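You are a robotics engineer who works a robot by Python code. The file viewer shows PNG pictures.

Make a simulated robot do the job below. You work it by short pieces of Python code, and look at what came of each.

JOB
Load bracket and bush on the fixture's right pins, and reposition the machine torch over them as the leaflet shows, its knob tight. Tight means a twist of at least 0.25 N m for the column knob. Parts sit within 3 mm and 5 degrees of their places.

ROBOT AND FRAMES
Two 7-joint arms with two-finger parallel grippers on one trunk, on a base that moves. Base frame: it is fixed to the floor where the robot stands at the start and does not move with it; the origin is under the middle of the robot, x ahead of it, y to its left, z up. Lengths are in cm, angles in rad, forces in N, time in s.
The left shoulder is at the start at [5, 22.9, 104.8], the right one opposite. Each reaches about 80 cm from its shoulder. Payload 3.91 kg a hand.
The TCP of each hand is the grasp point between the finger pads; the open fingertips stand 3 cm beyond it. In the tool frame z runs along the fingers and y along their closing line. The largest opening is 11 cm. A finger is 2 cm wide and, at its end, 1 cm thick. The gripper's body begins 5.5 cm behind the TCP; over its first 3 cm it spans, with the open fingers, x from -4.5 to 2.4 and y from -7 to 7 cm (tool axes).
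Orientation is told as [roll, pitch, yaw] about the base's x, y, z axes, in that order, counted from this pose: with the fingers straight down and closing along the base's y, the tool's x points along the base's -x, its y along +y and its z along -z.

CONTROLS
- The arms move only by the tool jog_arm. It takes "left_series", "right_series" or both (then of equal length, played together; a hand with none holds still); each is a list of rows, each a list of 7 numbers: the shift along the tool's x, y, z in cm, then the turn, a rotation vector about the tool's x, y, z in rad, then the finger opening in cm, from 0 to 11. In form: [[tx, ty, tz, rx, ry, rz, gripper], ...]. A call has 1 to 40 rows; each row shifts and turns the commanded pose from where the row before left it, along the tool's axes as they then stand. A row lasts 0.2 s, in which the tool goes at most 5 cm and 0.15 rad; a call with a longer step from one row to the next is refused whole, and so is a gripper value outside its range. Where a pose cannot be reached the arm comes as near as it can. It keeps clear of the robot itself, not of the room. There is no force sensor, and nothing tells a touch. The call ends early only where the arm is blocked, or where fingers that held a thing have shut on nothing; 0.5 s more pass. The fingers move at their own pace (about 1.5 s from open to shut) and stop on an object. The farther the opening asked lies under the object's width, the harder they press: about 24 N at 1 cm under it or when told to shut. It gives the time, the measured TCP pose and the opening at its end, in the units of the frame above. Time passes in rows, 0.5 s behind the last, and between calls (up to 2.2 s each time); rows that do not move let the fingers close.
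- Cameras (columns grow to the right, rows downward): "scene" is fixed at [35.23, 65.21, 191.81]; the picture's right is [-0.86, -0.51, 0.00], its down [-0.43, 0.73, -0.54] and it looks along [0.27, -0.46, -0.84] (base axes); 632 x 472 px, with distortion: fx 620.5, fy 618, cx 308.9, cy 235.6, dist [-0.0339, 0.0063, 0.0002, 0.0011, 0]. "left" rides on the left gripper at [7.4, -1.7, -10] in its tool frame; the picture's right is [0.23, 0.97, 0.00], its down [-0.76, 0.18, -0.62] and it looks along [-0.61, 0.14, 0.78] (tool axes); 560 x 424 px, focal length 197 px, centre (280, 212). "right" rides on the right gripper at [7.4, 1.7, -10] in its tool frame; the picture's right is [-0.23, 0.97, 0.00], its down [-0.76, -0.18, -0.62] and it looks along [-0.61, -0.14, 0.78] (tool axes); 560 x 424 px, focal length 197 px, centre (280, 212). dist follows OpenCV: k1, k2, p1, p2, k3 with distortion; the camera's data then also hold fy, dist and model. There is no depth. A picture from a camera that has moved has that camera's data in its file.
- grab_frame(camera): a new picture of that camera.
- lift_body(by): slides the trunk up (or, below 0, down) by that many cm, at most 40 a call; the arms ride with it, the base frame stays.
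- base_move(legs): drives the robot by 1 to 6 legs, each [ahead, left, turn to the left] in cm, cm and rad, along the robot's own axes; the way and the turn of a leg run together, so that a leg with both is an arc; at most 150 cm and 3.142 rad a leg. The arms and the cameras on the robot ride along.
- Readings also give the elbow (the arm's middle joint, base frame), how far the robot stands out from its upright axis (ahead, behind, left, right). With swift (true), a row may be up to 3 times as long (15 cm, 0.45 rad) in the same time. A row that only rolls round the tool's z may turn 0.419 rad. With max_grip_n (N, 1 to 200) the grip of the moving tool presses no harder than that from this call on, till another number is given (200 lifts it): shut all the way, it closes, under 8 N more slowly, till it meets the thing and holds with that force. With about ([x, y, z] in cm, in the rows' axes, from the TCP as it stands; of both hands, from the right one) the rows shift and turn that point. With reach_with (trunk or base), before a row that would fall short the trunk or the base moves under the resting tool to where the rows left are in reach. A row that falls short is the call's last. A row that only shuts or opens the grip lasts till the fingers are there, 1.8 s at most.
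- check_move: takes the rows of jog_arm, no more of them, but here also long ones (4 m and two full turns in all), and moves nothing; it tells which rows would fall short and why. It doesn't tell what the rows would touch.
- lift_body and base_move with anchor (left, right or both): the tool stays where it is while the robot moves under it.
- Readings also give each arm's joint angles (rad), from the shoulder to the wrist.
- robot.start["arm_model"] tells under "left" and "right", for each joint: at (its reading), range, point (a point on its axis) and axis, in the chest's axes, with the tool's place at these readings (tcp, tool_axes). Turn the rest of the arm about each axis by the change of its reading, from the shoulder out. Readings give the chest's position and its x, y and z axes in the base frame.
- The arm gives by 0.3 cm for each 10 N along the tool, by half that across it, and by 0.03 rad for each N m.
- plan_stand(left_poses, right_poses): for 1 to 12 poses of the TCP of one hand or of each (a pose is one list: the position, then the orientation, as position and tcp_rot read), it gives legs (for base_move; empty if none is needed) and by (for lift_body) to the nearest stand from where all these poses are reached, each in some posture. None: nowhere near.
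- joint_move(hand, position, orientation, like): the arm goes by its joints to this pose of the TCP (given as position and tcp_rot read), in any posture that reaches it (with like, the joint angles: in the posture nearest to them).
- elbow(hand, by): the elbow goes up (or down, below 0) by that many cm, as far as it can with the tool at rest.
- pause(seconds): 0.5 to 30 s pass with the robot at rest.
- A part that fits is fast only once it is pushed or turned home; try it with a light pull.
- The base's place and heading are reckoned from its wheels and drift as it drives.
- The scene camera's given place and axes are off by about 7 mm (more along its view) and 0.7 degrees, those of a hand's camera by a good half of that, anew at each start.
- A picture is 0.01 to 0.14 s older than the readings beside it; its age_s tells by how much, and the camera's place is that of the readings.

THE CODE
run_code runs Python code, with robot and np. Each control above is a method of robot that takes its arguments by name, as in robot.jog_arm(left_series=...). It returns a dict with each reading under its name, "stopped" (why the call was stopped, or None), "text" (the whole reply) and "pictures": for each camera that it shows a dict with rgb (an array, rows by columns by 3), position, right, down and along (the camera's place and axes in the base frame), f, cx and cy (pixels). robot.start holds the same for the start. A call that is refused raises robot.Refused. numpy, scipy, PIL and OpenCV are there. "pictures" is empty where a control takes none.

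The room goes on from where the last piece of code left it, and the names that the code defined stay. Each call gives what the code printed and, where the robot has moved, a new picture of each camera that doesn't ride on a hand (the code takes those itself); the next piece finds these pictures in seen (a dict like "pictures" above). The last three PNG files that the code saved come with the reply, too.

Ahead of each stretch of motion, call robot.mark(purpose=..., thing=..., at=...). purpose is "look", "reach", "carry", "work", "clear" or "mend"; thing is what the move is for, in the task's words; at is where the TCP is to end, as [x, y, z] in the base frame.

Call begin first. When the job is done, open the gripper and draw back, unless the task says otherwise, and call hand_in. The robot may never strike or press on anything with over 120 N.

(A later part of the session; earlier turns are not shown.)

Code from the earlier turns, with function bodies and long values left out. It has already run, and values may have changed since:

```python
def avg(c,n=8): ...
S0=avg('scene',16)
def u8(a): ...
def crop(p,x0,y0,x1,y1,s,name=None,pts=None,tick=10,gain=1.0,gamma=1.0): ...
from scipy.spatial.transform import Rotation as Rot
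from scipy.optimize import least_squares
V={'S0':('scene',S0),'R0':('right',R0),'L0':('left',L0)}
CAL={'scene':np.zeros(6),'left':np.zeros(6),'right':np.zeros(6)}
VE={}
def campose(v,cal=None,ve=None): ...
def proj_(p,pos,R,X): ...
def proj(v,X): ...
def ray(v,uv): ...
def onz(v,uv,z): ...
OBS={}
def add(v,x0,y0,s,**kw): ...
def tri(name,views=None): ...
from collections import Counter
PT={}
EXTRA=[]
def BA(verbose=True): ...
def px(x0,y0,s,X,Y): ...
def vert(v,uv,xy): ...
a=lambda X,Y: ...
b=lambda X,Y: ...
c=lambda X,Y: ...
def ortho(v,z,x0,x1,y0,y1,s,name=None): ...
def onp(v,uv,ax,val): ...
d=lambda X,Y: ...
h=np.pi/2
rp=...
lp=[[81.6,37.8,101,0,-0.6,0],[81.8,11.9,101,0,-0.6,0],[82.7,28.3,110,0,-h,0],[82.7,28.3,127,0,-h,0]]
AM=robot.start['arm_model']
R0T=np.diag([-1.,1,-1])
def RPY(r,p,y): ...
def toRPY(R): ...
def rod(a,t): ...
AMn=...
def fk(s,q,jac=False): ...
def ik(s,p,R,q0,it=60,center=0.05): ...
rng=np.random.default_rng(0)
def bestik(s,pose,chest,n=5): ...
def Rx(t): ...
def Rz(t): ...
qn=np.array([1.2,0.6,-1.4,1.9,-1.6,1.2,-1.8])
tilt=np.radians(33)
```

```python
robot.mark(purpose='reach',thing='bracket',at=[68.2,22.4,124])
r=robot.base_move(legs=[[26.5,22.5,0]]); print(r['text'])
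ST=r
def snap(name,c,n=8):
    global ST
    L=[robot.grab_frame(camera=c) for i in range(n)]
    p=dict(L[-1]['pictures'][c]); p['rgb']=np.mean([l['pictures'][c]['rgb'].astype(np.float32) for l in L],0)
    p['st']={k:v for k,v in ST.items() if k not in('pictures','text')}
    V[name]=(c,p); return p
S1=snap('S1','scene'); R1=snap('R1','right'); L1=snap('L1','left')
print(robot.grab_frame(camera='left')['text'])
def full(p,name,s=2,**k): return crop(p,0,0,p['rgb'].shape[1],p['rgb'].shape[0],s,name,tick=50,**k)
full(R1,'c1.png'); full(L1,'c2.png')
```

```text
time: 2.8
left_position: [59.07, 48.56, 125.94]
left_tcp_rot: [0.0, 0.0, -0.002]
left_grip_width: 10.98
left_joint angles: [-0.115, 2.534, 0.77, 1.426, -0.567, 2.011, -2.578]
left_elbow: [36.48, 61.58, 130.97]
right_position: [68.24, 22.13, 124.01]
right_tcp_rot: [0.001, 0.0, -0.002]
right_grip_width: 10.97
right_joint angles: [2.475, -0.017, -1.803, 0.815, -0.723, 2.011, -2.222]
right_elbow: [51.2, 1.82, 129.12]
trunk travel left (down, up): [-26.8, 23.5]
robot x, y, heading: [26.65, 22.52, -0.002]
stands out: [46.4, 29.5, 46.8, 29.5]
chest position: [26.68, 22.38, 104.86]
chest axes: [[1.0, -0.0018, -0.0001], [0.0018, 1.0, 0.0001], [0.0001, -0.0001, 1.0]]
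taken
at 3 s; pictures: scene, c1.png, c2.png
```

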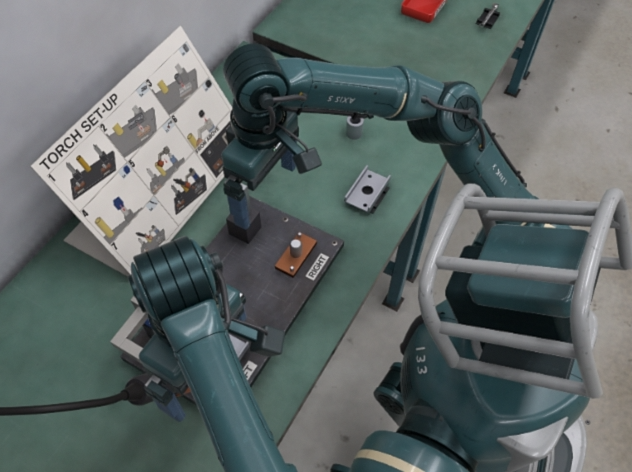

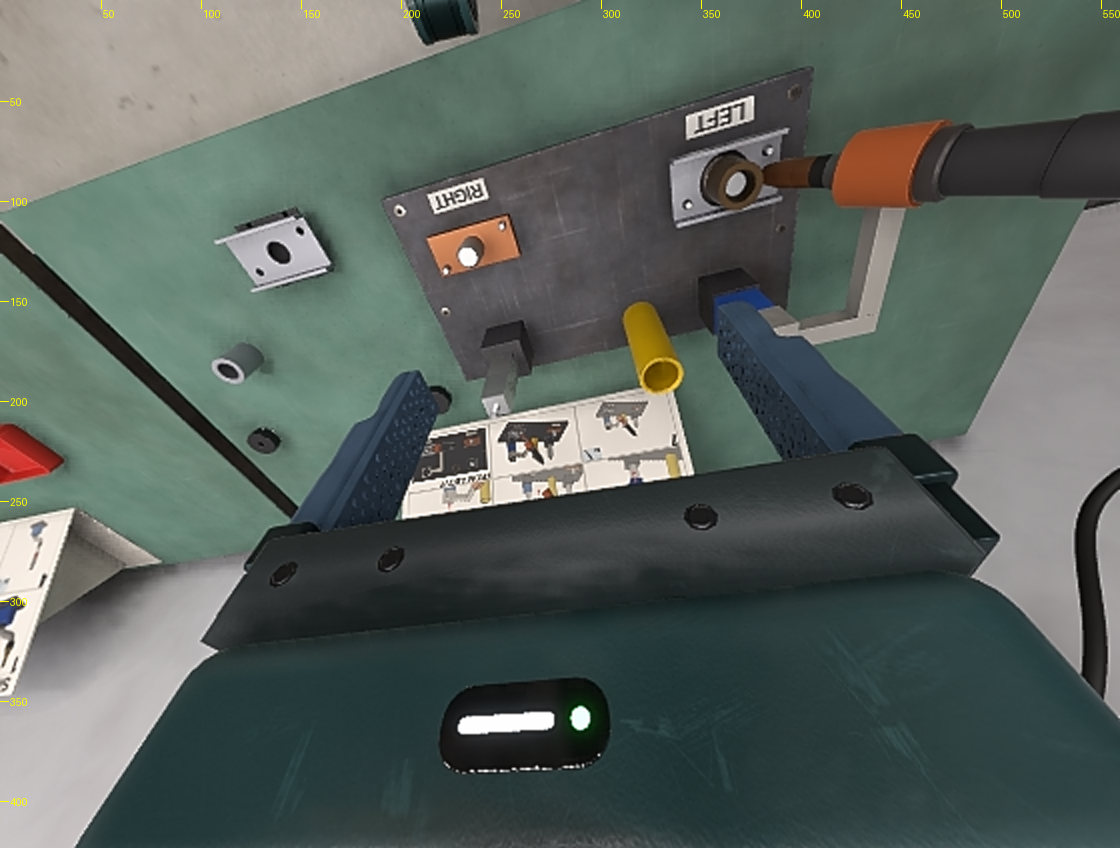

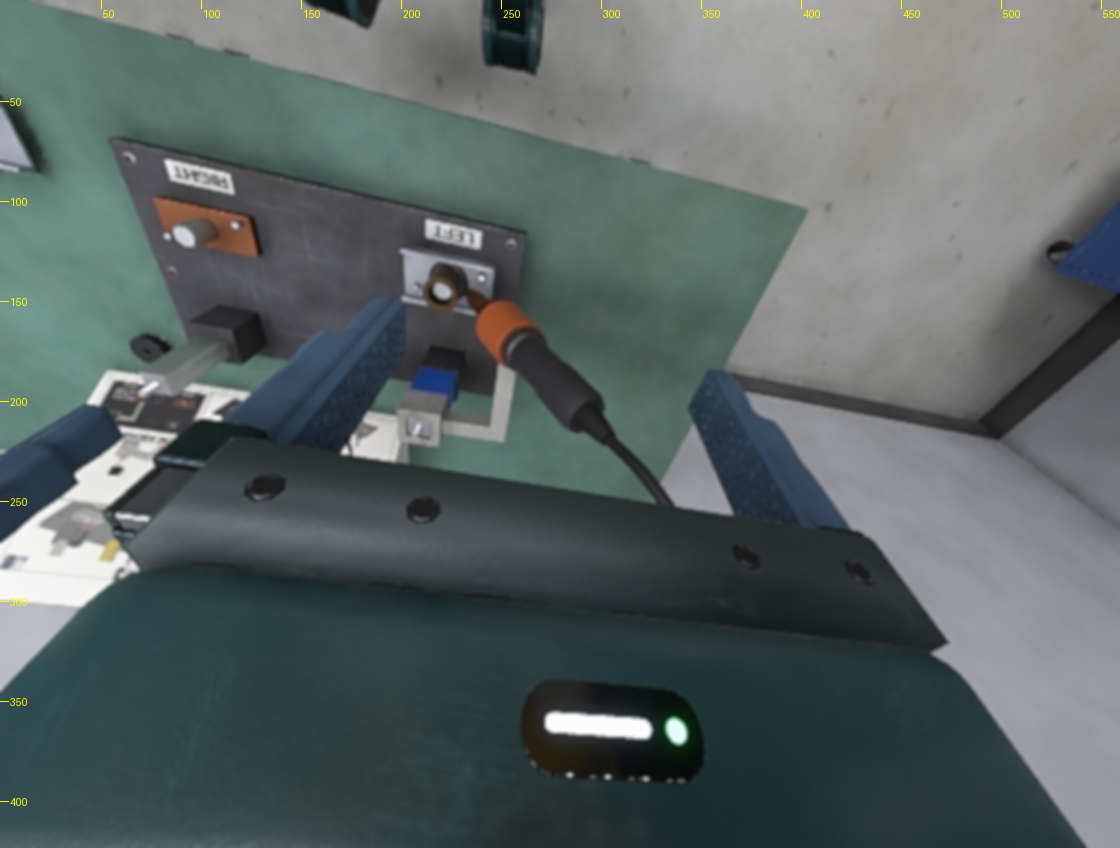

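```python
allp=np.array(list(PT.values()))
crop(R1,100,80,280,235,7,'c1.png')
crop(R1,300,25,490,205,6,'c2.png')
crop(L1,45,60,315,235,5,'c3.png')
```

```text
at 3 s; pictures: c1.png, c2.png, c3.png
```

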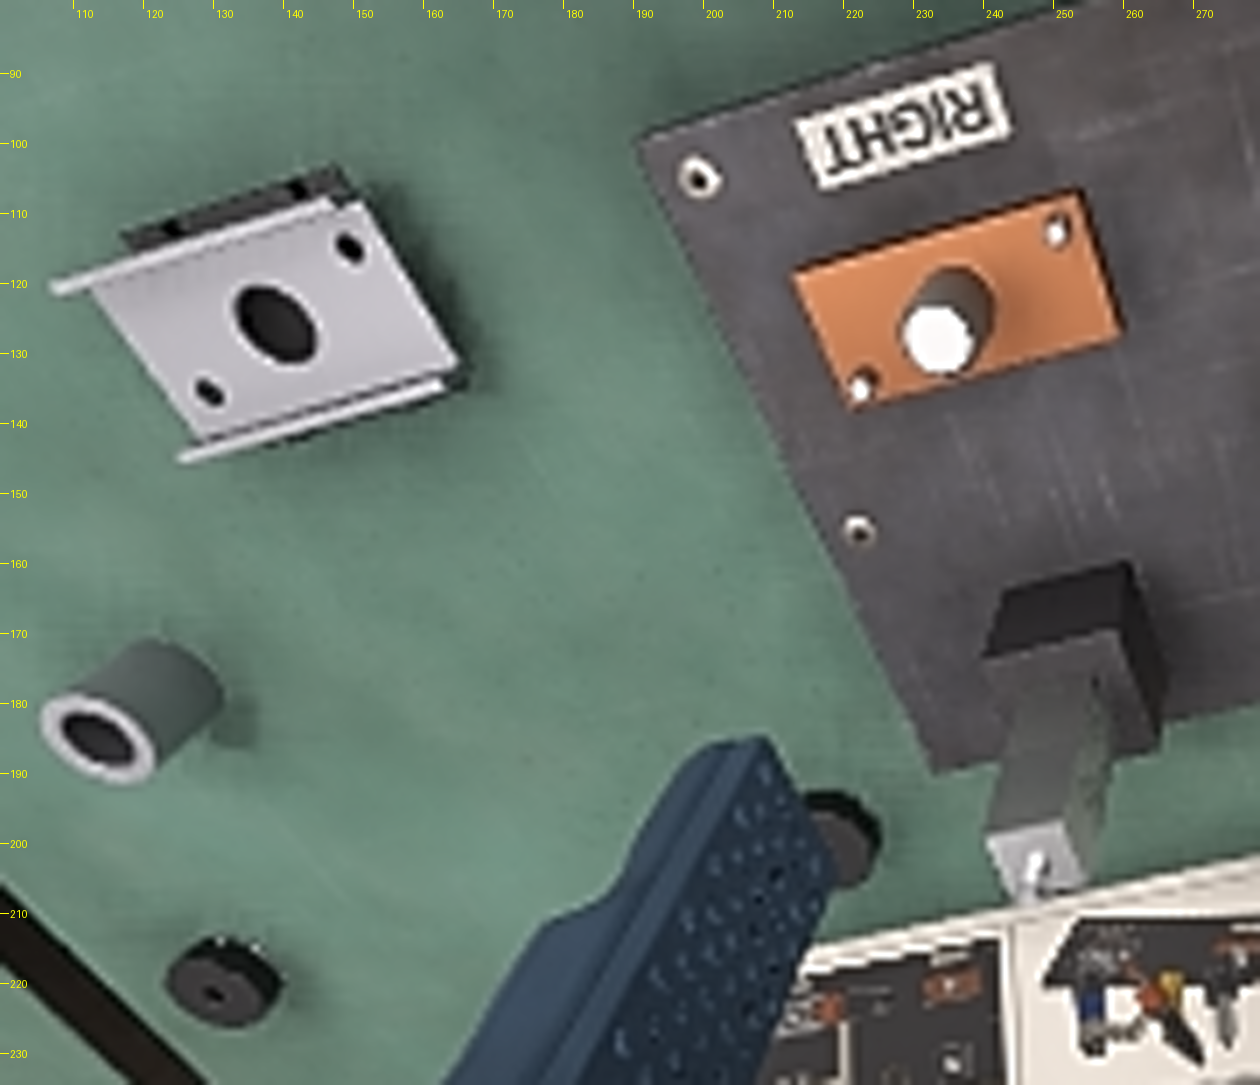

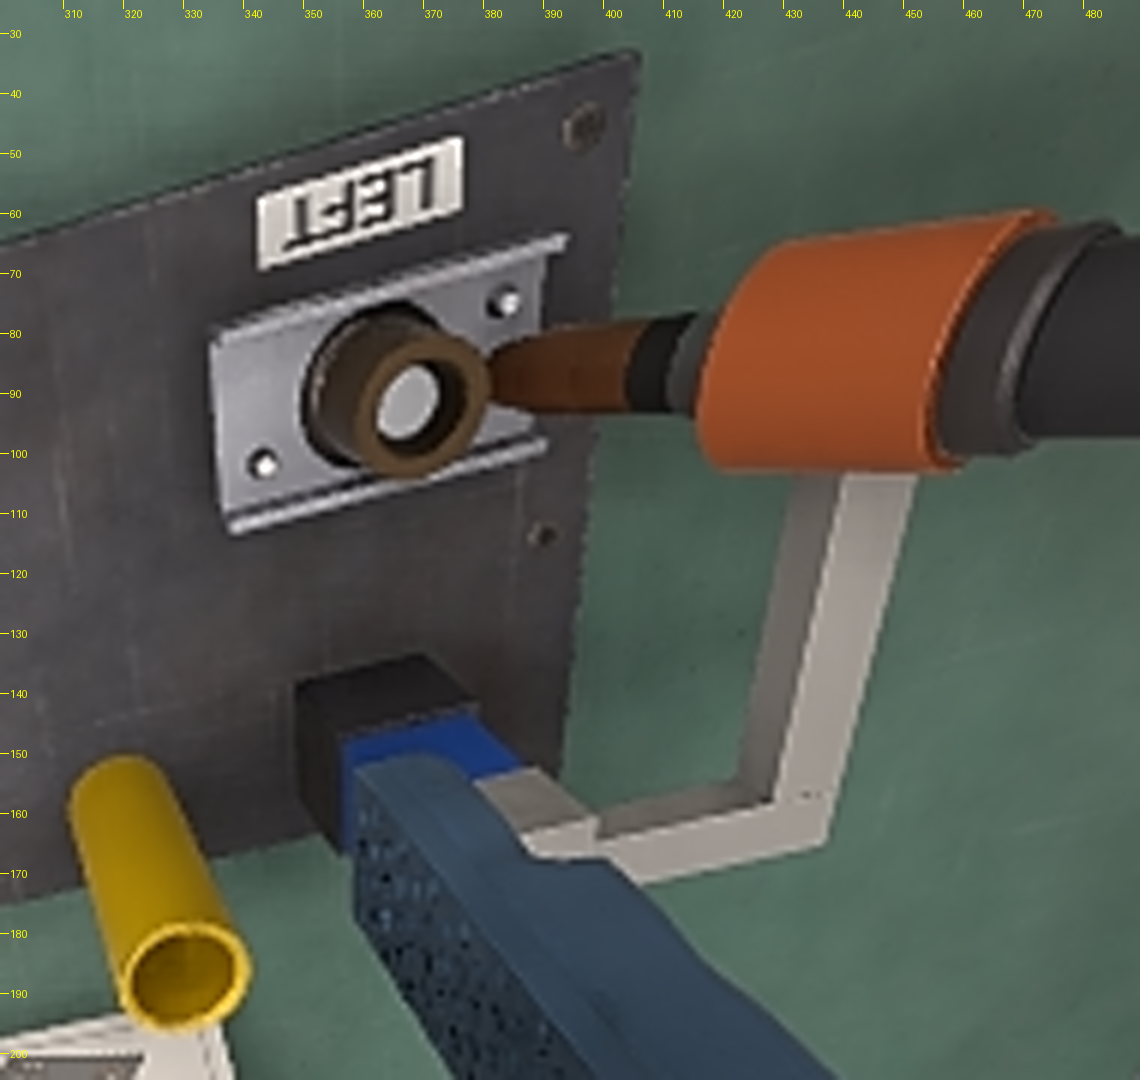

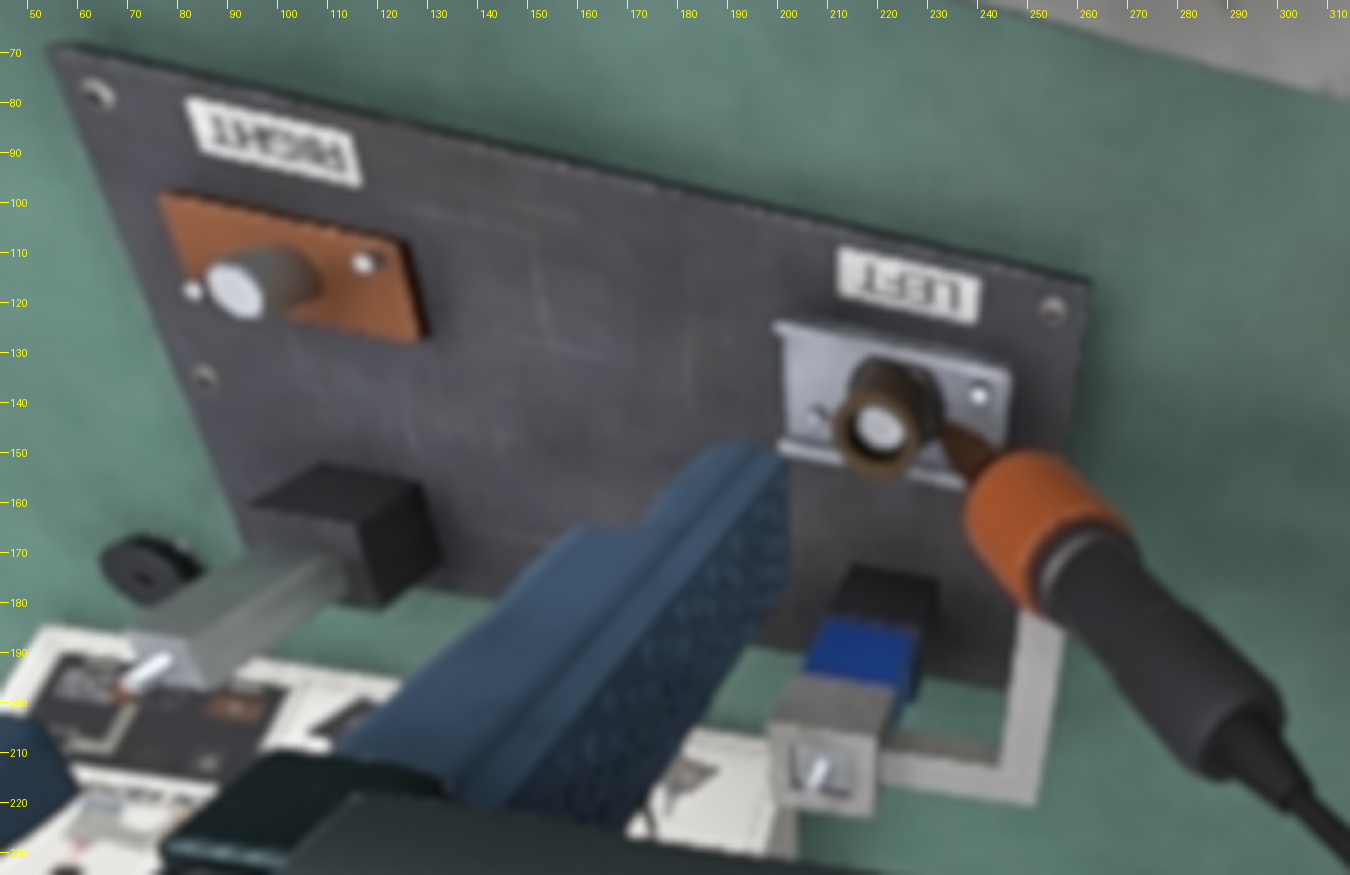

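```python
add('R1',100,80,7,pinR=(938,339),pR1=(860,388),pR2=(1056,232),scrFR=(699,178),scrMR=(860,532),lbR_a=(793,119),lbR_b=(820,191),lbR_c=(1013,135),lbR_d=(993,61),cFR=(633,141),padR_FR=(792,274),padR_FL=(1079,192),padR_BL=(1120,333),padR_BR=(849,411),bush=(98,739),brC=(277,324),br1=(209,392),br2=(349,248),knobB=(214,993),colR_FL=(1062,821),colR_FR=(986,838),pedR_FLb=(1130,561),pedR_FLt=(1115,628),pedR_FRt=(982,658),flA=(49,291),flB=(178,459),flC=(334,201),flD=(443,383))
add('R1',300,25,6,scrFL=(585,126),lbL_a=(256,197),lbL_b=(259,272),lbL_c=(463,208),lbL_d=(464,135),cFL=(642,53),bushL=(423,405),pL1=(265,466),pL2=(508,302),elbow=(826,842),elbowIn=(774,801),holster=(185,976),hubFL=(597,817),pedL_FLb=(424,654),spFLb=(473,713),spFLt=(528,767))
add('L1',45,60,5,pinR=(235,291),pR1=(193,291),pR2=(363,263),scrFR=(97,95),scrMR=(204,378),lbR_a=(184,97),lbR_b=(202,152),lbR_c=(363,188),lbR_d=(354,136),cFR=(46,48),padR_FR=(158,194),padR_FL=(402,243),padR_BL=(422,342),lbL_a=(839,246),lbL_b=(838,295),lbL_c=(977,326),lbL_d=(981,278),scrFL=(1053,310),cFL=(1093,285),bushL=(878,432),pL2=(979,396),elbow=(1036,806),elbowIn=(1001,767),hubFL=(881,736),hubFR=(769,719),hubBL=(874,817),knobA=(144,578),pedR_FLb=(420,483),pedR_FLt=(357,523),pedL_FLb=(938,580),spFLb=(917,628),spFLt=(895,688),colR_FL=(193,641))
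add('S0',295,70,8,knobB=(204,132),flA=(761,841),flB=(578,763),flC=(591,1104),flD=(404,1017))
add('S0',215,160,9,knobA=(352,104),colR_FL=(227,310),colR_FR=(291,236),pedR_FLb=(303,752),pedR_FLt=(286,620),pedR_FRt=(402,471))
add('S0',100,235,6,elbowIn=(163,619),holster=(486,111),hubFL=(315,463),hubFR=(416,336),hubBL=(184,390),hubBR=(285,264),pedL_FLb=(417,682),spFLb=(375,592),spFLt=(345,525))
SAMEZ=[['scrFR','scrMR','scrFL'],['lbR_a','lbR_b','lbR_c','lbR_d','lbL_a','lbL_b','lbL_c','lbL_d','cFR','cFL','pedR_FLb','pedL_FLb'],['padR_FR','padR_FL','padR_BL','padR_BR'],['brC','br1','br2'],['pR1','pR2'],['hubFL','hubFR','hubBL','hubBR'],['elbow','elbowIn'],['flA','flB','flC','flD'],['colR_FL','colR_FR','colR_BL','colR_BR']]
DR=np.zeros(3); SIG={}
def BA(show=None):
    global DR
    cnt=Counter(k for v,k in OBS); names=[k for k in cnt if cnt[k]>1]
    hv=sorted({v for v,k in OBS if V[v][0]!='scene'})
    x0=np.concatenate([CAL['scene'],CAL['left'],CAL['right'],DR]+[np.zeros(6) for v in hv]+[PT.get(n,tri(n)) for n in names])
    byv={}
    for (v,k),uv in OBS.items():
        if k in names: byv.setdefault(v,[]).append((k,uv))
    def un(x):
        cal={'scene':x[:6],'left':x[6:12],'right':x[12:18]}
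        ve={v:x[21+6*i:27+6*i] for i,v in enumerate(hv)}; o=21+6*len(hv); ve2=dict(ve)
        for v in ('R0','L0'):
            pos=V[v][1]['position']; ve2[v]=ve[v]+np.array([x[18]-x[20]*pos[1],x[19]+x[20]*pos[0],0,0,0,x[20]])
        return cal,ve,ve2,{n:x[o+3*i:o+3*i+3] for i,n in enumerate(names)}
    def f(x):
        cal,ve,ve2,pt=un(x); r=[cal['scene']/np.array([.7,.7,.9,.01,.01,.01]),x[18:21]/np.array([.4,.4,.007])]
        for c in ['left','right']: r.append(cal[c]/np.array([.25,.25,.4,.005,.005,.005]))
        for v in hv: r.append(ve[v]/np.array([.05,.05,.05,.001,.001,.001]))
        for v,l in byv.items():
            sg=np.array([SIG.get((v,k),0.7 if k[:2] in('lb','fl','cF','pe','sp') else 0.35) for k,_ in l])[:,None]
            r.append(((proj_(V[v][1],*campose(v,cal,ve2),np.array([pt[k] for k,_ in l]))-np.array([u for _,u in l]))/sg).ravel())
        for g in SAMEZ:
            z=np.array([pt[k][2] for k in g if k in pt]); 
            if len(z)>1: r.append((z-z.mean())/0.03)
        for e in EXTRA: r.append(np.atleast_1d(e(cal,pt)))
        return np.concatenate(r)
    s=least_squares(f,x0,loss='soft_l1',f_scale=2.0,x_scale='jac',max_nfev=15)
    cal,ve,ve2,pt=un(s.x); CAL.update(cal); VE.update(ve2); PT.update(pt); DR=s.x[18:21]
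    C=np.linalg.inv(s.jac.T@s.jac); sd=np.sqrt(np.diag(C)); sp=un(sd)[3]
    print(CAL,DR,'\n sd',sd[6:18])
    for n in names:
        res={v:np.round(proj(v,pt[n])[0]-uv,1).tolist() for (v,k),uv in OBS.items() if k==n}
        bad={v:e for v,e in res.items() if np.abs(e).max()>0.8}
        if show is None or n in show: print(n,pt[n],'sd',sp[n],bad)
BA()
```

```text
{'scene': array([-0.142,  0.026, -0.324,  0.014, -0.001, -0.006]), 'left': array([-0.082,  0.057, -0.374,  0.003,  0.004,  0.003]), 'right': array([-0.119, -0.004, -0.174, -0.   , -0.005, -0.001])} [0.03  0.146 0.002] 
 sd [0.205 0.199 0.302 0.003 0.003 0.003 0.212 0.201 0.311 0.003 0.003 0.003]
pinR [69.789 11.945 92.621] sd [0.313 0.296 0.489] {}
pR1 [71.117  8.395 90.391] sd [0.325 0.319 0.501] {}
pR2 [68.329 15.769 90.393] sd [0.305 0.274 0.5  ] {}
scrFR [64.802  5.47  88.138] sd [0.307 0.339 0.515] {}
scrMR [76.22   5.581 88.145] sd [0.359 0.347 0.516] {}
lbR_a [64.058  8.871 88.172] sd [0.306 0.323 0.512] {}
lbR_b [66.026  8.864 88.177] sd [0.314 0.324 0.512] {'L0': [0.0, -1.1]}
lbR_c [65.957 15.041 88.177] sd [0.307 0.288 0.512] {'L0': [-0.8, -0.9]}
lbR_d [64.021 15.08  88.169] sd [0.3   0.287 0.512] {}
cFR [63.459  4.15  88.167] sd [0.311 0.357 0.512] {}
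padR_FR [67.772  7.362 89.137] sd [0.314 0.325 0.509] {}
padR_FL [67.658 16.568 89.132] sd [0.304 0.271 0.509] {}
padR_BL [71.751 16.596 89.142] sd [0.322 0.274 0.509] {}
bush [ 76.453 -24.472  90.132] sd [0.417 0.598 0.559] {'R0': [-0.9, -0.1], 'L0': [1.1, 0.4]}
brC [65.534 -9.994 87.674] sd [0.337 0.448 0.534] {}
br1 [ 66.884 -13.576  87.679] sd [0.348 0.478 0.534] {}
br2 [64.125 -6.258 87.681] sd [0.326 0.419 0.533] {}
scrFL [64.331 44.363 88.144] sd [0.287 0.229 0.515] {}
lbL_a [63.759 34.792 88.175] sd [0.289 0.224 0.512] {}
lbL_b [65.7   34.826 88.178] sd [0.296 0.226 0.512] {'L0': [0.0, -1.0]}
lbL_c [65.596 41.01  88.181] sd [0.297 0.23  0.512] {'L0': [-1.4, -1.3]}
lbL_d [63.715 40.962 88.173] sd [0.289 0.228 0.512] {'L0': [-1.2, 0.5]}
bushL [69.409 37.946 94.081] sd [0.296 0.214 0.475] {}
cFL [62.901 45.756 88.167] sd [0.289 0.241 0.512] {'R1': [-0.2, -0.9]}
elbow [ 82.203  47.439 101.603] sd [0.356 0.241 0.427] {}
pL1 [70.861 34.348 89.993] sd [0.309 0.221 0.509] {}
pL2 [68.036 41.711 90.316] sd [0.297 0.222 0.511] {}
knobB [ 91.434 -34.869  84.889] sd [0.829 1.385 1.314] {}
colR_FL [ 80.589  13.328 102.287] sd [0.371 0.309 0.463] {}
colR_FR [ 80.614  11.022 102.299] sd [0.373 0.319 0.465] {}
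pedR_FLb [79.43  14.379 88.176] sd [0.378 0.312 0.512] {}
pedR_FLt [79.386 14.359 93.3  ] sd [0.422 0.373 0.66 ] {}
pedR_FRt [78.865 10.347 94.546] sd [0.596 0.586 1.15 ] {}
flA [ 62.898 -15.018  89.158] sd [0.35  0.646 0.722] {}
flB [ 68.301 -14.876  89.159] sd [0.381 0.646 0.723] {}
flC [62.751 -4.961 89.158] sd [0.333 0.533 0.722] {}
flD [68.169 -4.941 89.159] sd [0.365 0.536 0.723] {}
elbowIn [ 80.328  45.617 101.608] sd [0.344 0.233 0.427] {}
holster [ 82.519  28.616 101.552] sd [0.367 0.233 0.457] {}
hubFL [ 79.196  40.273 102.518] sd [0.337 0.221 0.424] {}
pedL_FLb [79.119 40.366 88.176] sd [0.364 0.246 0.512] {}
spFLb [79.36  40.156 93.694] sd [0.371 0.239 0.548] {'L1': [-0.2, 1.1]}
spFLt [79.398 40.121 98.344] sd [0.361 0.232 0.493] {}
hubFR [ 79.253  35.773 102.521] sd [0.343 0.222 0.426] {}
hubBL [ 83.696  40.323 102.527] sd [0.37  0.23  0.426] {}
knobA [89.043 -2.023 87.571] sd [0.525 0.557 0.727] {}
at 3 s; pictures: none, as the robot has not moved
```

```python
from scipy.spatial.transform import Slerp
from scipy.ndimage import gaussian_filter1d
def meas(s,r=None):
    r=ST if r is None else r
    return np.array(r[s+'_position'],float),RPY(*r[s+'_tcp_rot'])
CMD={'right':[np.array([68.27,22.2,124.03]),RPY(0.001,0,-0.0018),11.],'left':[np.array([59.07,48.52,125.97]),RPY(0,0,-0.0018),11.]}
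def plan(s,wps,v=4.0,w=0.13,blend=0.0,ease=True,start=None):
    p0,Rr,g0=CMD[s] if start is None else start
    Ps=[p0];Rs=[Rr];Gs=[g0]
    for wp in wps:
        Ps.append(np.array(wp[0],float) if wp[0] is not None else Ps[-1]); Rs.append(wp[1] if len(wp)>1 and wp[1] is not None else Rs[-1]); Gs.append(wp[2] if len(wp)>2 and wp[2] is not None else Gs[-1])
    T=[0]
    for i in range(1,len(Ps)): T.append(T[-1]+max(np.linalg.norm(Ps[i]-Ps[i-1])/v,Rot.from_matrix(Rs[i]@Rs[i-1].T).magnitude()/w,1e-3))
    T=np.array(T); N=600; tt=np.linspace(0,T[-1],N)
    Q=Slerp(T,Rot.from_matrix(Rs))(np.clip(tt,0,T[-1])).as_quat()
    for i in range(1,N):
        if Q[i]@Q[i-1]<0: Q[i]*=-1
    X=np.c_[np.array([np.interp(tt,T,np.array(Ps)[:,k]) for k in range(3)]).T,Q,np.interp(tt,T,Gs)]
    if blend>0:
        Xe=np.r_[2*X[0]-X[:0:-1],X,2*X[-1]-X[-2::-1]]; X=gaussian_filter1d(Xe,min(blend/T[-1]*N,N/4.5),axis=0)[N-1:2*N-1]
    n=int(np.ceil(T[-1]))+(2 if ease and T[-1]>0.8 else 0); wgt=np.ones(n)
    if ease and n>=3: wgt[[0,-1]]=0.35
    if ease and n>=5: wgt[[1,-2]]=0.75
    u=np.cumsum(wgt)/wgt.sum()*T[-1]
    Y=np.array([np.interp(u,tt,X[:,k]) for k in range(8)]).T
    out=[(y[:3],Rot.from_quat(y[3:7]).as_matrix(),float(np.clip(y[7],0,11))) for y in Y]; out[-1]=(Ps[-1],Rs[-1],Gs[-1])
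    return out
def rows(s,poses):
    p,R,g=CMD[s]; out=[]
    for p2,R2,g2 in poses:
        out.append([float(x) for x in np.r_[R.T@(p2-p),Rot.from_matrix(R.T@R2).as_rotvec(),g2]]); p,R=p2,R2
    return out
LOG=[]
def report(s):
    p,R=meas(s); e=p-CMD[s][0]; er=Rot.from_matrix(R@CMD[s][1].T).as_rotvec()
    print(s,'t',ST['time'],'pos',p,'rpy',ST[s+'_tcp_rot'],'grip',ST[s+'_grip_width'],'err',e,er,'\n   q',ST[s+'_joint angles'],'elbow',ST[s+'_elbow'],'chest',ST['chest position'],'stopped',ST['stopped'])
    LOG.append((s,CMD[s][0].copy(),e,er))
def run(left=None,right=None,check=True,**kw):
    global ST
    d={k:list(x) for k,x in (('left',left),('right',right)) if x}
    n=max(len(x) for x in d.values())
    for x in d.values(): x+= [x[-1]]*(n-len(x))
    args={k+'_series':rows(k,x) for k,x in d.items()}
    ST=robot.jog_arm(**args,**kw)
    for k,x in d.items():
        CMD[k]=[np.array(x[-1][0],float),x[-1][1],x[-1][2]]; report(k)
    if ST['stopped']: print(ST['text'])
    return ST['stopped'] is None
def chk(left=None,right=None):
    d={k:list(x) for k,x in (('left',left),('right',right)) if x}
    n=max(len(x) for x in d.values())
    for x in d.values(): x+= [x[-1]]*(n-len(x))
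    r=robot.check_move(**{k+'_series':rows(k,x) for k,x in d.items()}); print(n,'rows:',r['text']); return r
Rb=RPY(0,0,-h+0.013)
pl=plan('right',[([65.6,-7,103],RPY(0,0,-1.45),8.5),([65.5,-10,96.5],Rb,8.5)],blend=1.2)
r=chk(right=pl); print({k:v for k,v in r.items() if k!='text'})
```

```text
15 rows: every row is in reach
{'stopped': None, 'every row is in reach': '', 'pictures': {}}
at 3 s; pictures: scene
```

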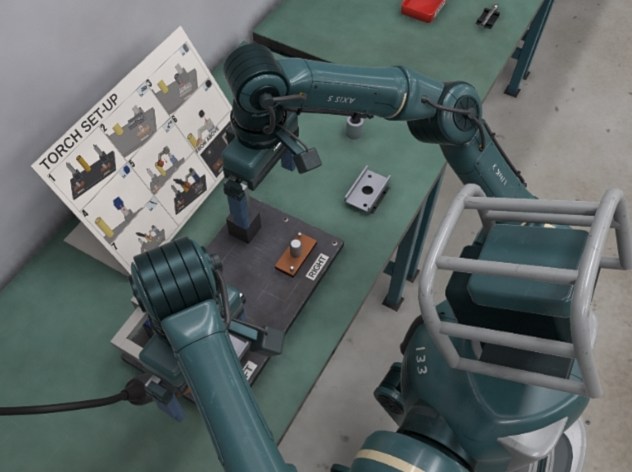

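```python
robot.mark(purpose='reach',thing='bracket',at=[65.5,-10,96.5])
run(right=pl)
R2=snap('R2','right')
full(R2,'c1.png',pts=proj('R2',list(PT.values())))
crop(R2,190,50,370,220,6,'c2.png')
```

```text
right t 6.2 pos [ 65.51 -10.05  96.6 ] rpy [0.001, 0.006, -1.559] grip 8.6 err [ 0.01 -0.05  0.1 ] [ 0.006 -0.001 -0.001] 
   q [2.395, 1.171, -2.192, 1.983, -1.237, 1.593, -0.867] elbow [41.73, -28.45, 114.29] chest [26.7, 22.42, 104.91] stopped None
at 6 s; pictures: scene, c1.png, c2.png
```

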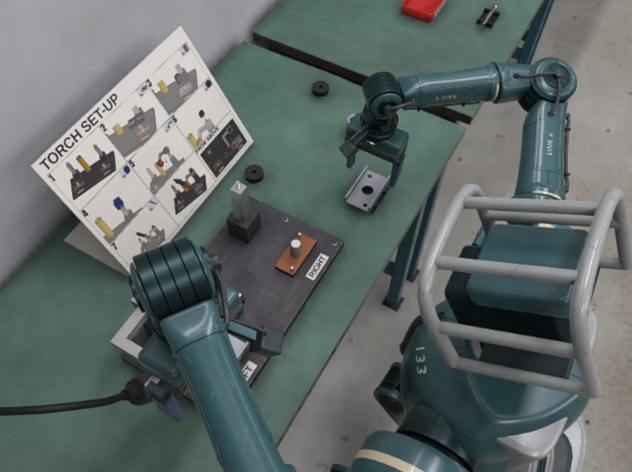

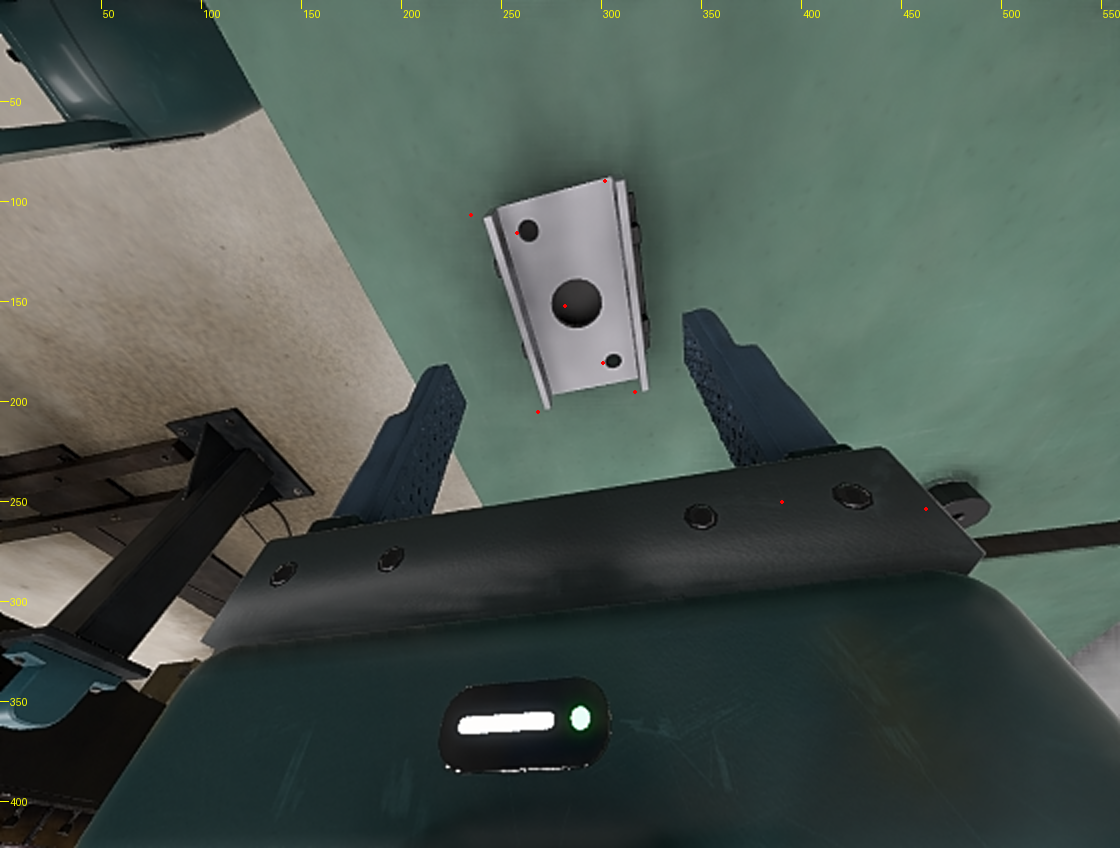

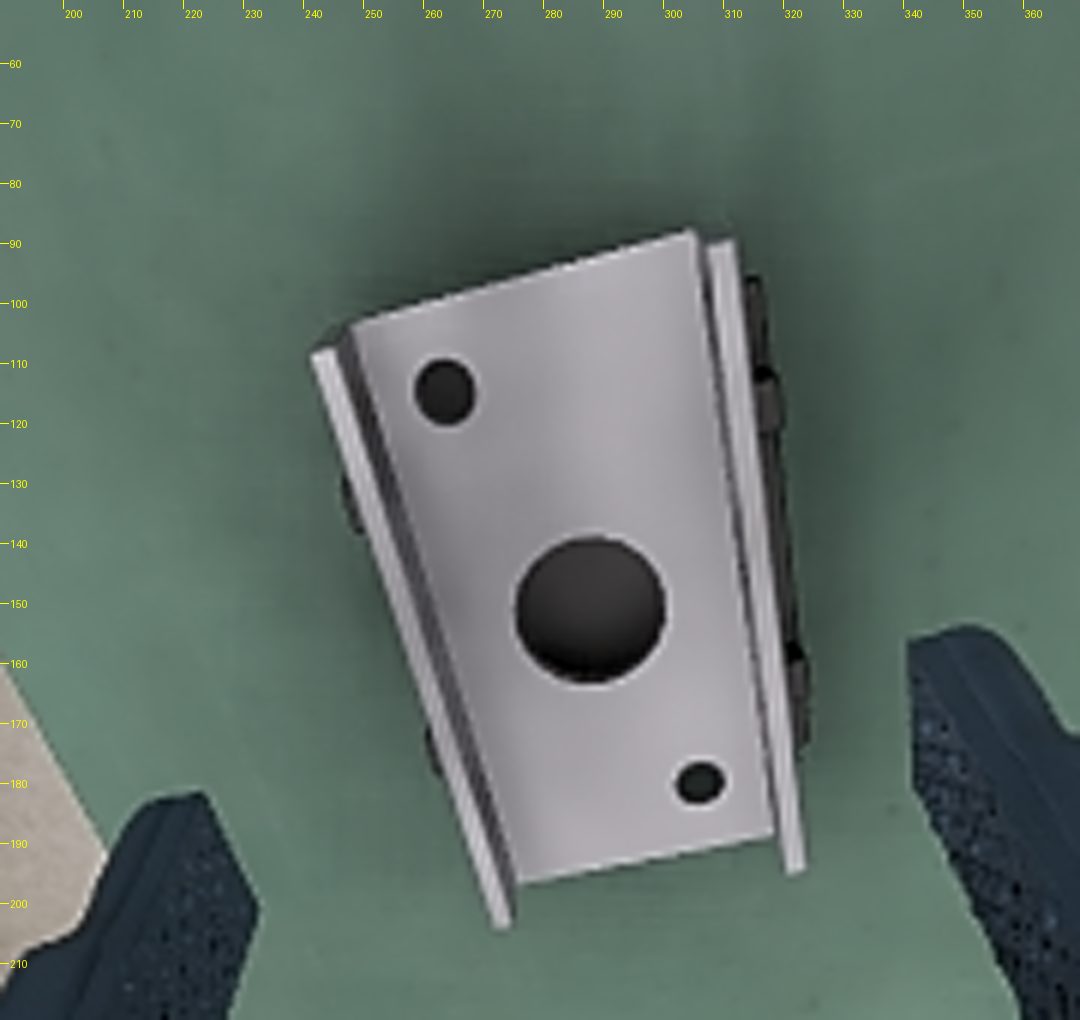

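```python
add('R2',190,50,6,brC=(591,612),br1=(701,783),br2=(445,392),flA=(503,927),flB=(796,873),flC=(322,351),flD=(721,242))
MNT={}
for s,v in (('right','R1'),('right','R2'),('left','L1')):
    p=V[v][1]; tp,tR=meas(s,p['st']); Rc=np.array([p['right'],p['down'],p['along']]).T
    print(tR.T@(p['position']-tp), (tR.T@Rc).T.ravel())
    U,_,Vt=np.linalg.svd(tR.T@Rc); MNT[s]=(tR.T@(p['position']-tp),U@Vt)
def tproj(s,X,cal=None):
    d=(CAL if cal is None else cal)[s]; t,R=MNT[s]
    return proj_(R1,t+R@d[:3],R@Rot.from_rotvec(d[3:]).as_matrix(),np.array(X,float))
def tips(g,w=1.0,z=3.0): return [[w,-g/2,z],[-w,-g/2,z],[w,g/2,z],[-w,g/2,z]]
crop(R1,185,135,385,235,6,'c1.png',pts=tproj('right',tips(10.97)),gamma=0.7)
crop(R2,200,135,370,235,7,'c2.png',pts=tproj('right',tips(8.6)),gamma=0.7)
crop(L1,175,135,375,235,6,'c3.png',pts=tproj('left',tips(10.98)),gamma=0.7)
```

```text
[  7.434   1.845 -10.118] [-0.229  0.974 -0.002 -0.761 -0.18  -0.624 -0.607 -0.141  0.782]
[ 7.35   1.686 -9.924] [-0.225  0.974 -0.    -0.761 -0.176 -0.624 -0.608 -0.141  0.781]
[ 7.287 -1.675 -9.93 ] [ 0.227  0.974 -0.001 -0.761  0.177 -0.624 -0.607  0.142  0.782]
at 6 s; pictures: c1.png, c2.png, c3.png
```

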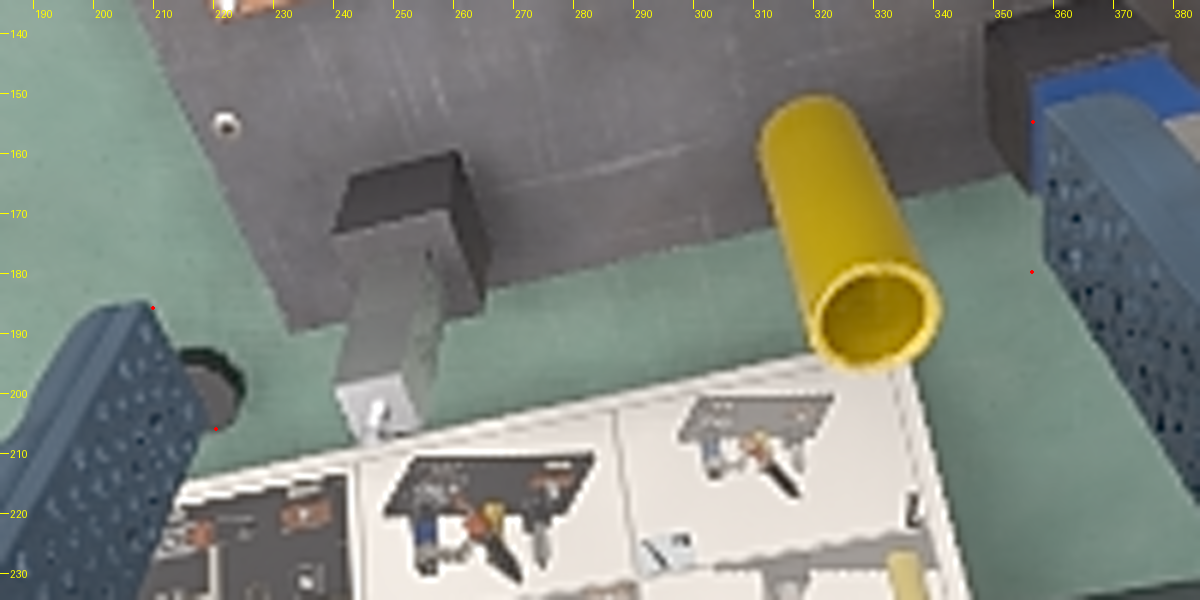

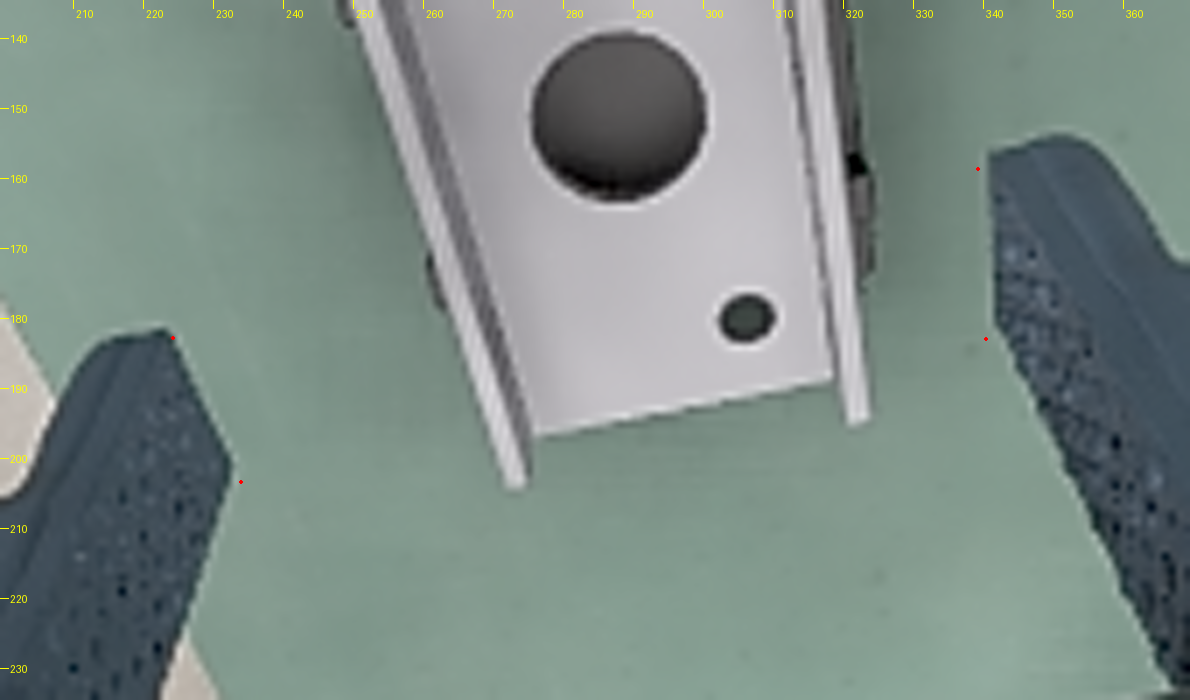

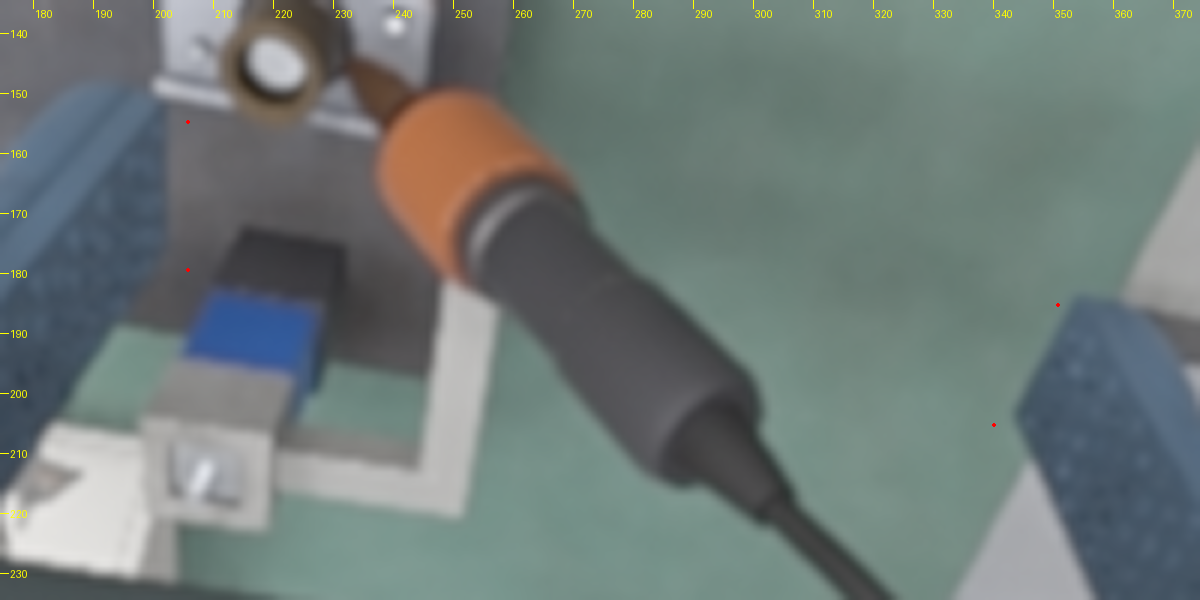

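```python
for v in ('R0','L0','R1','L1','R2'): print(v,V[v][1]['position'],V[v][1]['right'],V[v][1]['along'])
for s,sg in (('right',1),('left',-1)):
    M=np.array([[-0.227*sg,0.974,0],[-0.761,-0.1775*sg,-0.624],[-0.6075,-0.1416*sg,0.7816]]).T
    U,_,Vt=np.linalg.svd(M); MNT[s]=(np.array([7.38,1.71*sg,-10.03]),U@Vt)
TIPOBS=[('right',10.97,[px(185,135,6,*u) for u in [(143,301),(207,421),(1043,108),(1044,256)]]),
('right',8.6,[px(200,135,7,*u) for u in [(167,328),(233,466),(987,153),(994,323)]]),
('left',10.98,[px(175,135,6,*u) for u in [(165,97),(167,248),(1075,297),(1013,418)]])]
def tipres(cal,pt):
    def r(w): return np.concatenate([((tproj(s,tips(g+w[2],w[0],w[1]),cal)-np.array(u))/0.5).ravel() for s,g,u in TIPOBS]+[(w-np.array([1,3,0]))/np.array([.1,.07,.05])])
    w=np.array([1.,3,0]); r0=r(w); J=np.array([(r(w+1e-3*e)-r0)/1e-3 for e in np.eye(3)]).T
    dw=-np.linalg.lstsq(J,r0,rcond=None)[0]; tipres.w=w+dw
    return r0+J@dw
EXTRA=[tipres]
import time; t=time.time(); BA(); print(tipres(CAL,PT),tipres.w,time.time()-t); print(VE)
```

```text
R0 [ 34.24   1.51 134.14] [0.228 0.974 0.   ] [ 0.608 -0.142 -0.781]
L0 [ 24.98  24.46 135.94] [-0.228  0.974  0.001] [ 0.606  0.143 -0.783]
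R1 [ 60.81  23.98 134.13] [0.231 0.973 0.003] [ 0.607 -0.141 -0.782]
L1 [ 51.78  46.9  135.87] [-0.225  0.974  0.001] [ 0.608  0.141 -0.782]
R2 [ 67.1   -2.74 106.57] [ 0.977 -0.214 -0.   ] [-0.133 -0.605 -0.785]
{'scene': array([-0.763,  0.499, -0.274,  0.018,  0.001, -0.007]), 'left': array([ 0.031,  0.202,  0.397,  0.005, -0.001,  0.   ]), 'right': array([-0.081, -0.   ,  0.219, -0.005, -0.007, -0.002])} [-0.1    0.023  0.002] 
 sd [0.036 0.059 0.092 0.003 0.002 0.002 0.035 0.056 0.093 0.002 0.002 0.002]
pinR [70.329 11.723 92.046] sd [0.079 0.084 0.199] {}
pR1 [71.671  8.136 89.815] sd [0.081 0.089 0.195] {}
pR2 [68.854 15.571 89.814] sd [0.078 0.073 0.194] {}
scrFR [65.319  5.165 87.534] sd [0.072 0.096 0.197] {}
scrMR [76.823  5.272 87.542] sd [0.096 0.104 0.198] {}
lbR_a [64.574  8.589 87.541] sd [0.093 0.108 0.194] {}
lbR_b [66.555  8.581 87.546] sd [0.099 0.11  0.194] {'L0': [-0.0, -1.2]}
lbR_c [66.481 14.813 87.545] sd [0.1   0.1   0.194] {'L0': [-0.8, -0.9]}
lbR_d [64.531 14.853 87.537] sd [0.095 0.1   0.194] {}
cFR [63.971  3.815 87.536] sd [0.095 0.125 0.194] {}
padR_FR [68.303  7.088 88.559] sd [0.076 0.091 0.196] {}
padR_FL [68.179 16.368 88.552] sd [0.079 0.074 0.196] {}
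padR_BL [72.298 16.399 88.562] sd [0.086 0.077 0.196] {}
bush [ 77.011 -24.903  89.774] sd [0.139 0.258 0.281] {}
brC [ 66.059 -10.394  87.195] sd [0.06  0.103 0.191] {}
br1 [ 67.419 -14.004  87.202] sd [0.064 0.125 0.192] {}
br2 [64.593 -6.608 87.207] sd [0.059 0.082 0.189] {}
scrFL [64.812 44.316 87.532] sd [0.104 0.082 0.196] {}
lbL_a [64.247 34.696 87.543] sd [0.107 0.088 0.194] {}
lbL_b [66.199 34.73  87.546] sd [0.112 0.09  0.194] {'L0': [0.3, -0.9]}
lbL_c [66.088 40.948 87.548] sd [0.12  0.096 0.194] {'L0': [-1.1, -1.0]}
lbL_d [64.197 40.899 87.54 ] sd [0.113 0.094 0.193] {'L0': [-0.9, 0.7]}
bushL [69.919 37.909 93.468] sd [0.097 0.067 0.191] {}
cFL [63.374 45.706 87.533] sd [0.121 0.104 0.194] {'S0': [-0.6, -0.9], 'R1': [-0.2, -0.9]}
elbow [ 82.753  47.496 101.041] sd [0.127 0.085 0.177] {}
pL1 [71.389 34.267 89.373] sd [0.103 0.072 0.212] {}
pL2 [68.543 41.673 89.67 ] sd [0.107 0.077 0.223] {}
knobB [ 90.894 -33.169  86.708] sd [0.525 0.976 0.923] {}
colR_FL [ 81.458  12.883 101.337] sd [0.136 0.126 0.231] {}
colR_FR [ 81.476  10.578 101.34 ] sd [0.138 0.123 0.234] {}
pedR_FLb [80.05  14.133 87.543] sd [0.14  0.13  0.194] {}
pedR_FLt [80.068 14.071 92.567] sd [0.251 0.255 0.49 ] {}
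pedR_FRt [79.976  9.58  92.888] sd [0.48  0.494 1.032] {}
flA [ 63.376 -15.526  88.514] sd [0.085 0.167 0.216] {}
flB [ 68.845 -15.445  88.513] sd [0.086 0.172 0.217] {}
flC [63.25  -5.481 88.511] sd [0.076 0.089 0.215] {}
flD [68.716 -5.396 88.513] sd [0.072 0.089 0.215] {}
elbowIn [ 80.865  45.662 101.044] sd [0.123 0.082 0.177] {}
holster [ 83.144  28.545 100.959] sd [0.142 0.077 0.237] {}
hubFL [ 79.779  40.306 101.882] sd [0.118 0.075 0.188] {}
pedL_FLb [79.683 40.309 87.544] sd [0.153 0.114 0.194] {}
spFLb [79.928 40.129 93.082] sd [0.182 0.106 0.331] {'L1': [-0.2, 1.3]}
spFLt [79.961 40.12  97.745] sd [0.167 0.098 0.278] {}
hubFR [ 79.856  35.749 101.879] sd [0.13  0.081 0.192] {}
hubBL [ 84.307  40.328 101.885] sd [0.145 0.085 0.192] {}
knobA [89.609 -2.239 87.174] sd [0.303 0.387 0.506] {}
[ 0.373 -0.356  0.152 -0.772  0.511  0.362 -0.634  0.267 -0.549  0.09  -0.202  1.14   0.318  0.248  0.387 -0.288  0.263  0.712  0.16   0.466  0.138 -0.798
 -0.824 -0.668 -0.405 -0.076  0.56 ] [0.959 2.995 0.028] 2.941284656524658
{'L0': array([-0.112,  0.068,  0.006,  0.   , -0.001,  0.003]), 'R0': array([-0.146,  0.104,  0.02 ,  0.001,  0.   ,  0.002]), 'L1': array([-0.053,  0.015,  0.029,  0.   ,  0.001, -0.001]), 'R1': array([ 0.032, -0.056, -0.045, -0.002, -0.001,  0.   ]), 'R2': array([ 0.016,  0.032, -0.011,  0.   , -0.   , -0.   ])}
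at 6 s; pictures: none, as the robot has not moved
```

```python
def grip(s,g,base=None):
    p,R,_=CMD[s] if base is None else base[-1]
    return (base or [])+[(p,R,g)]
robot.mark(purpose='reach',thing='bracket',at=[66.04,-10.38,89.85])
pl=plan('right',[([66.04,-10.38,93],Rb,8.0),([66.04,-10.38,89.85],Rb,7.5)],v=2.5,blend=0.5)
run(right=grip('right',4.5,pl))
R3=snap('R3','right')
full(R3,'c1.png',pts=proj('R3',[PT[k] for k in ['brC','br1','br2','flA','flB','flC','flD']]))
crop(R3,200,70,370,250,6,'c2.png')
```

```text
right t 8.3 pos [ 66.05 -10.38  89.81] rpy [-0.002, 0.004, -1.558] grip 5.79 err [ 0.01  0.   -0.04] [ 0.004  0.002 -0.   ] 
   q [2.19, 1.208, -2.161, 2.009, -1.379, 1.48, -0.859] elbow [42.42, -29.06, 111.29] chest [26.73, 22.44, 104.73] stopped None
at 8 s; pictures: scene, c1.png, c2.png
```

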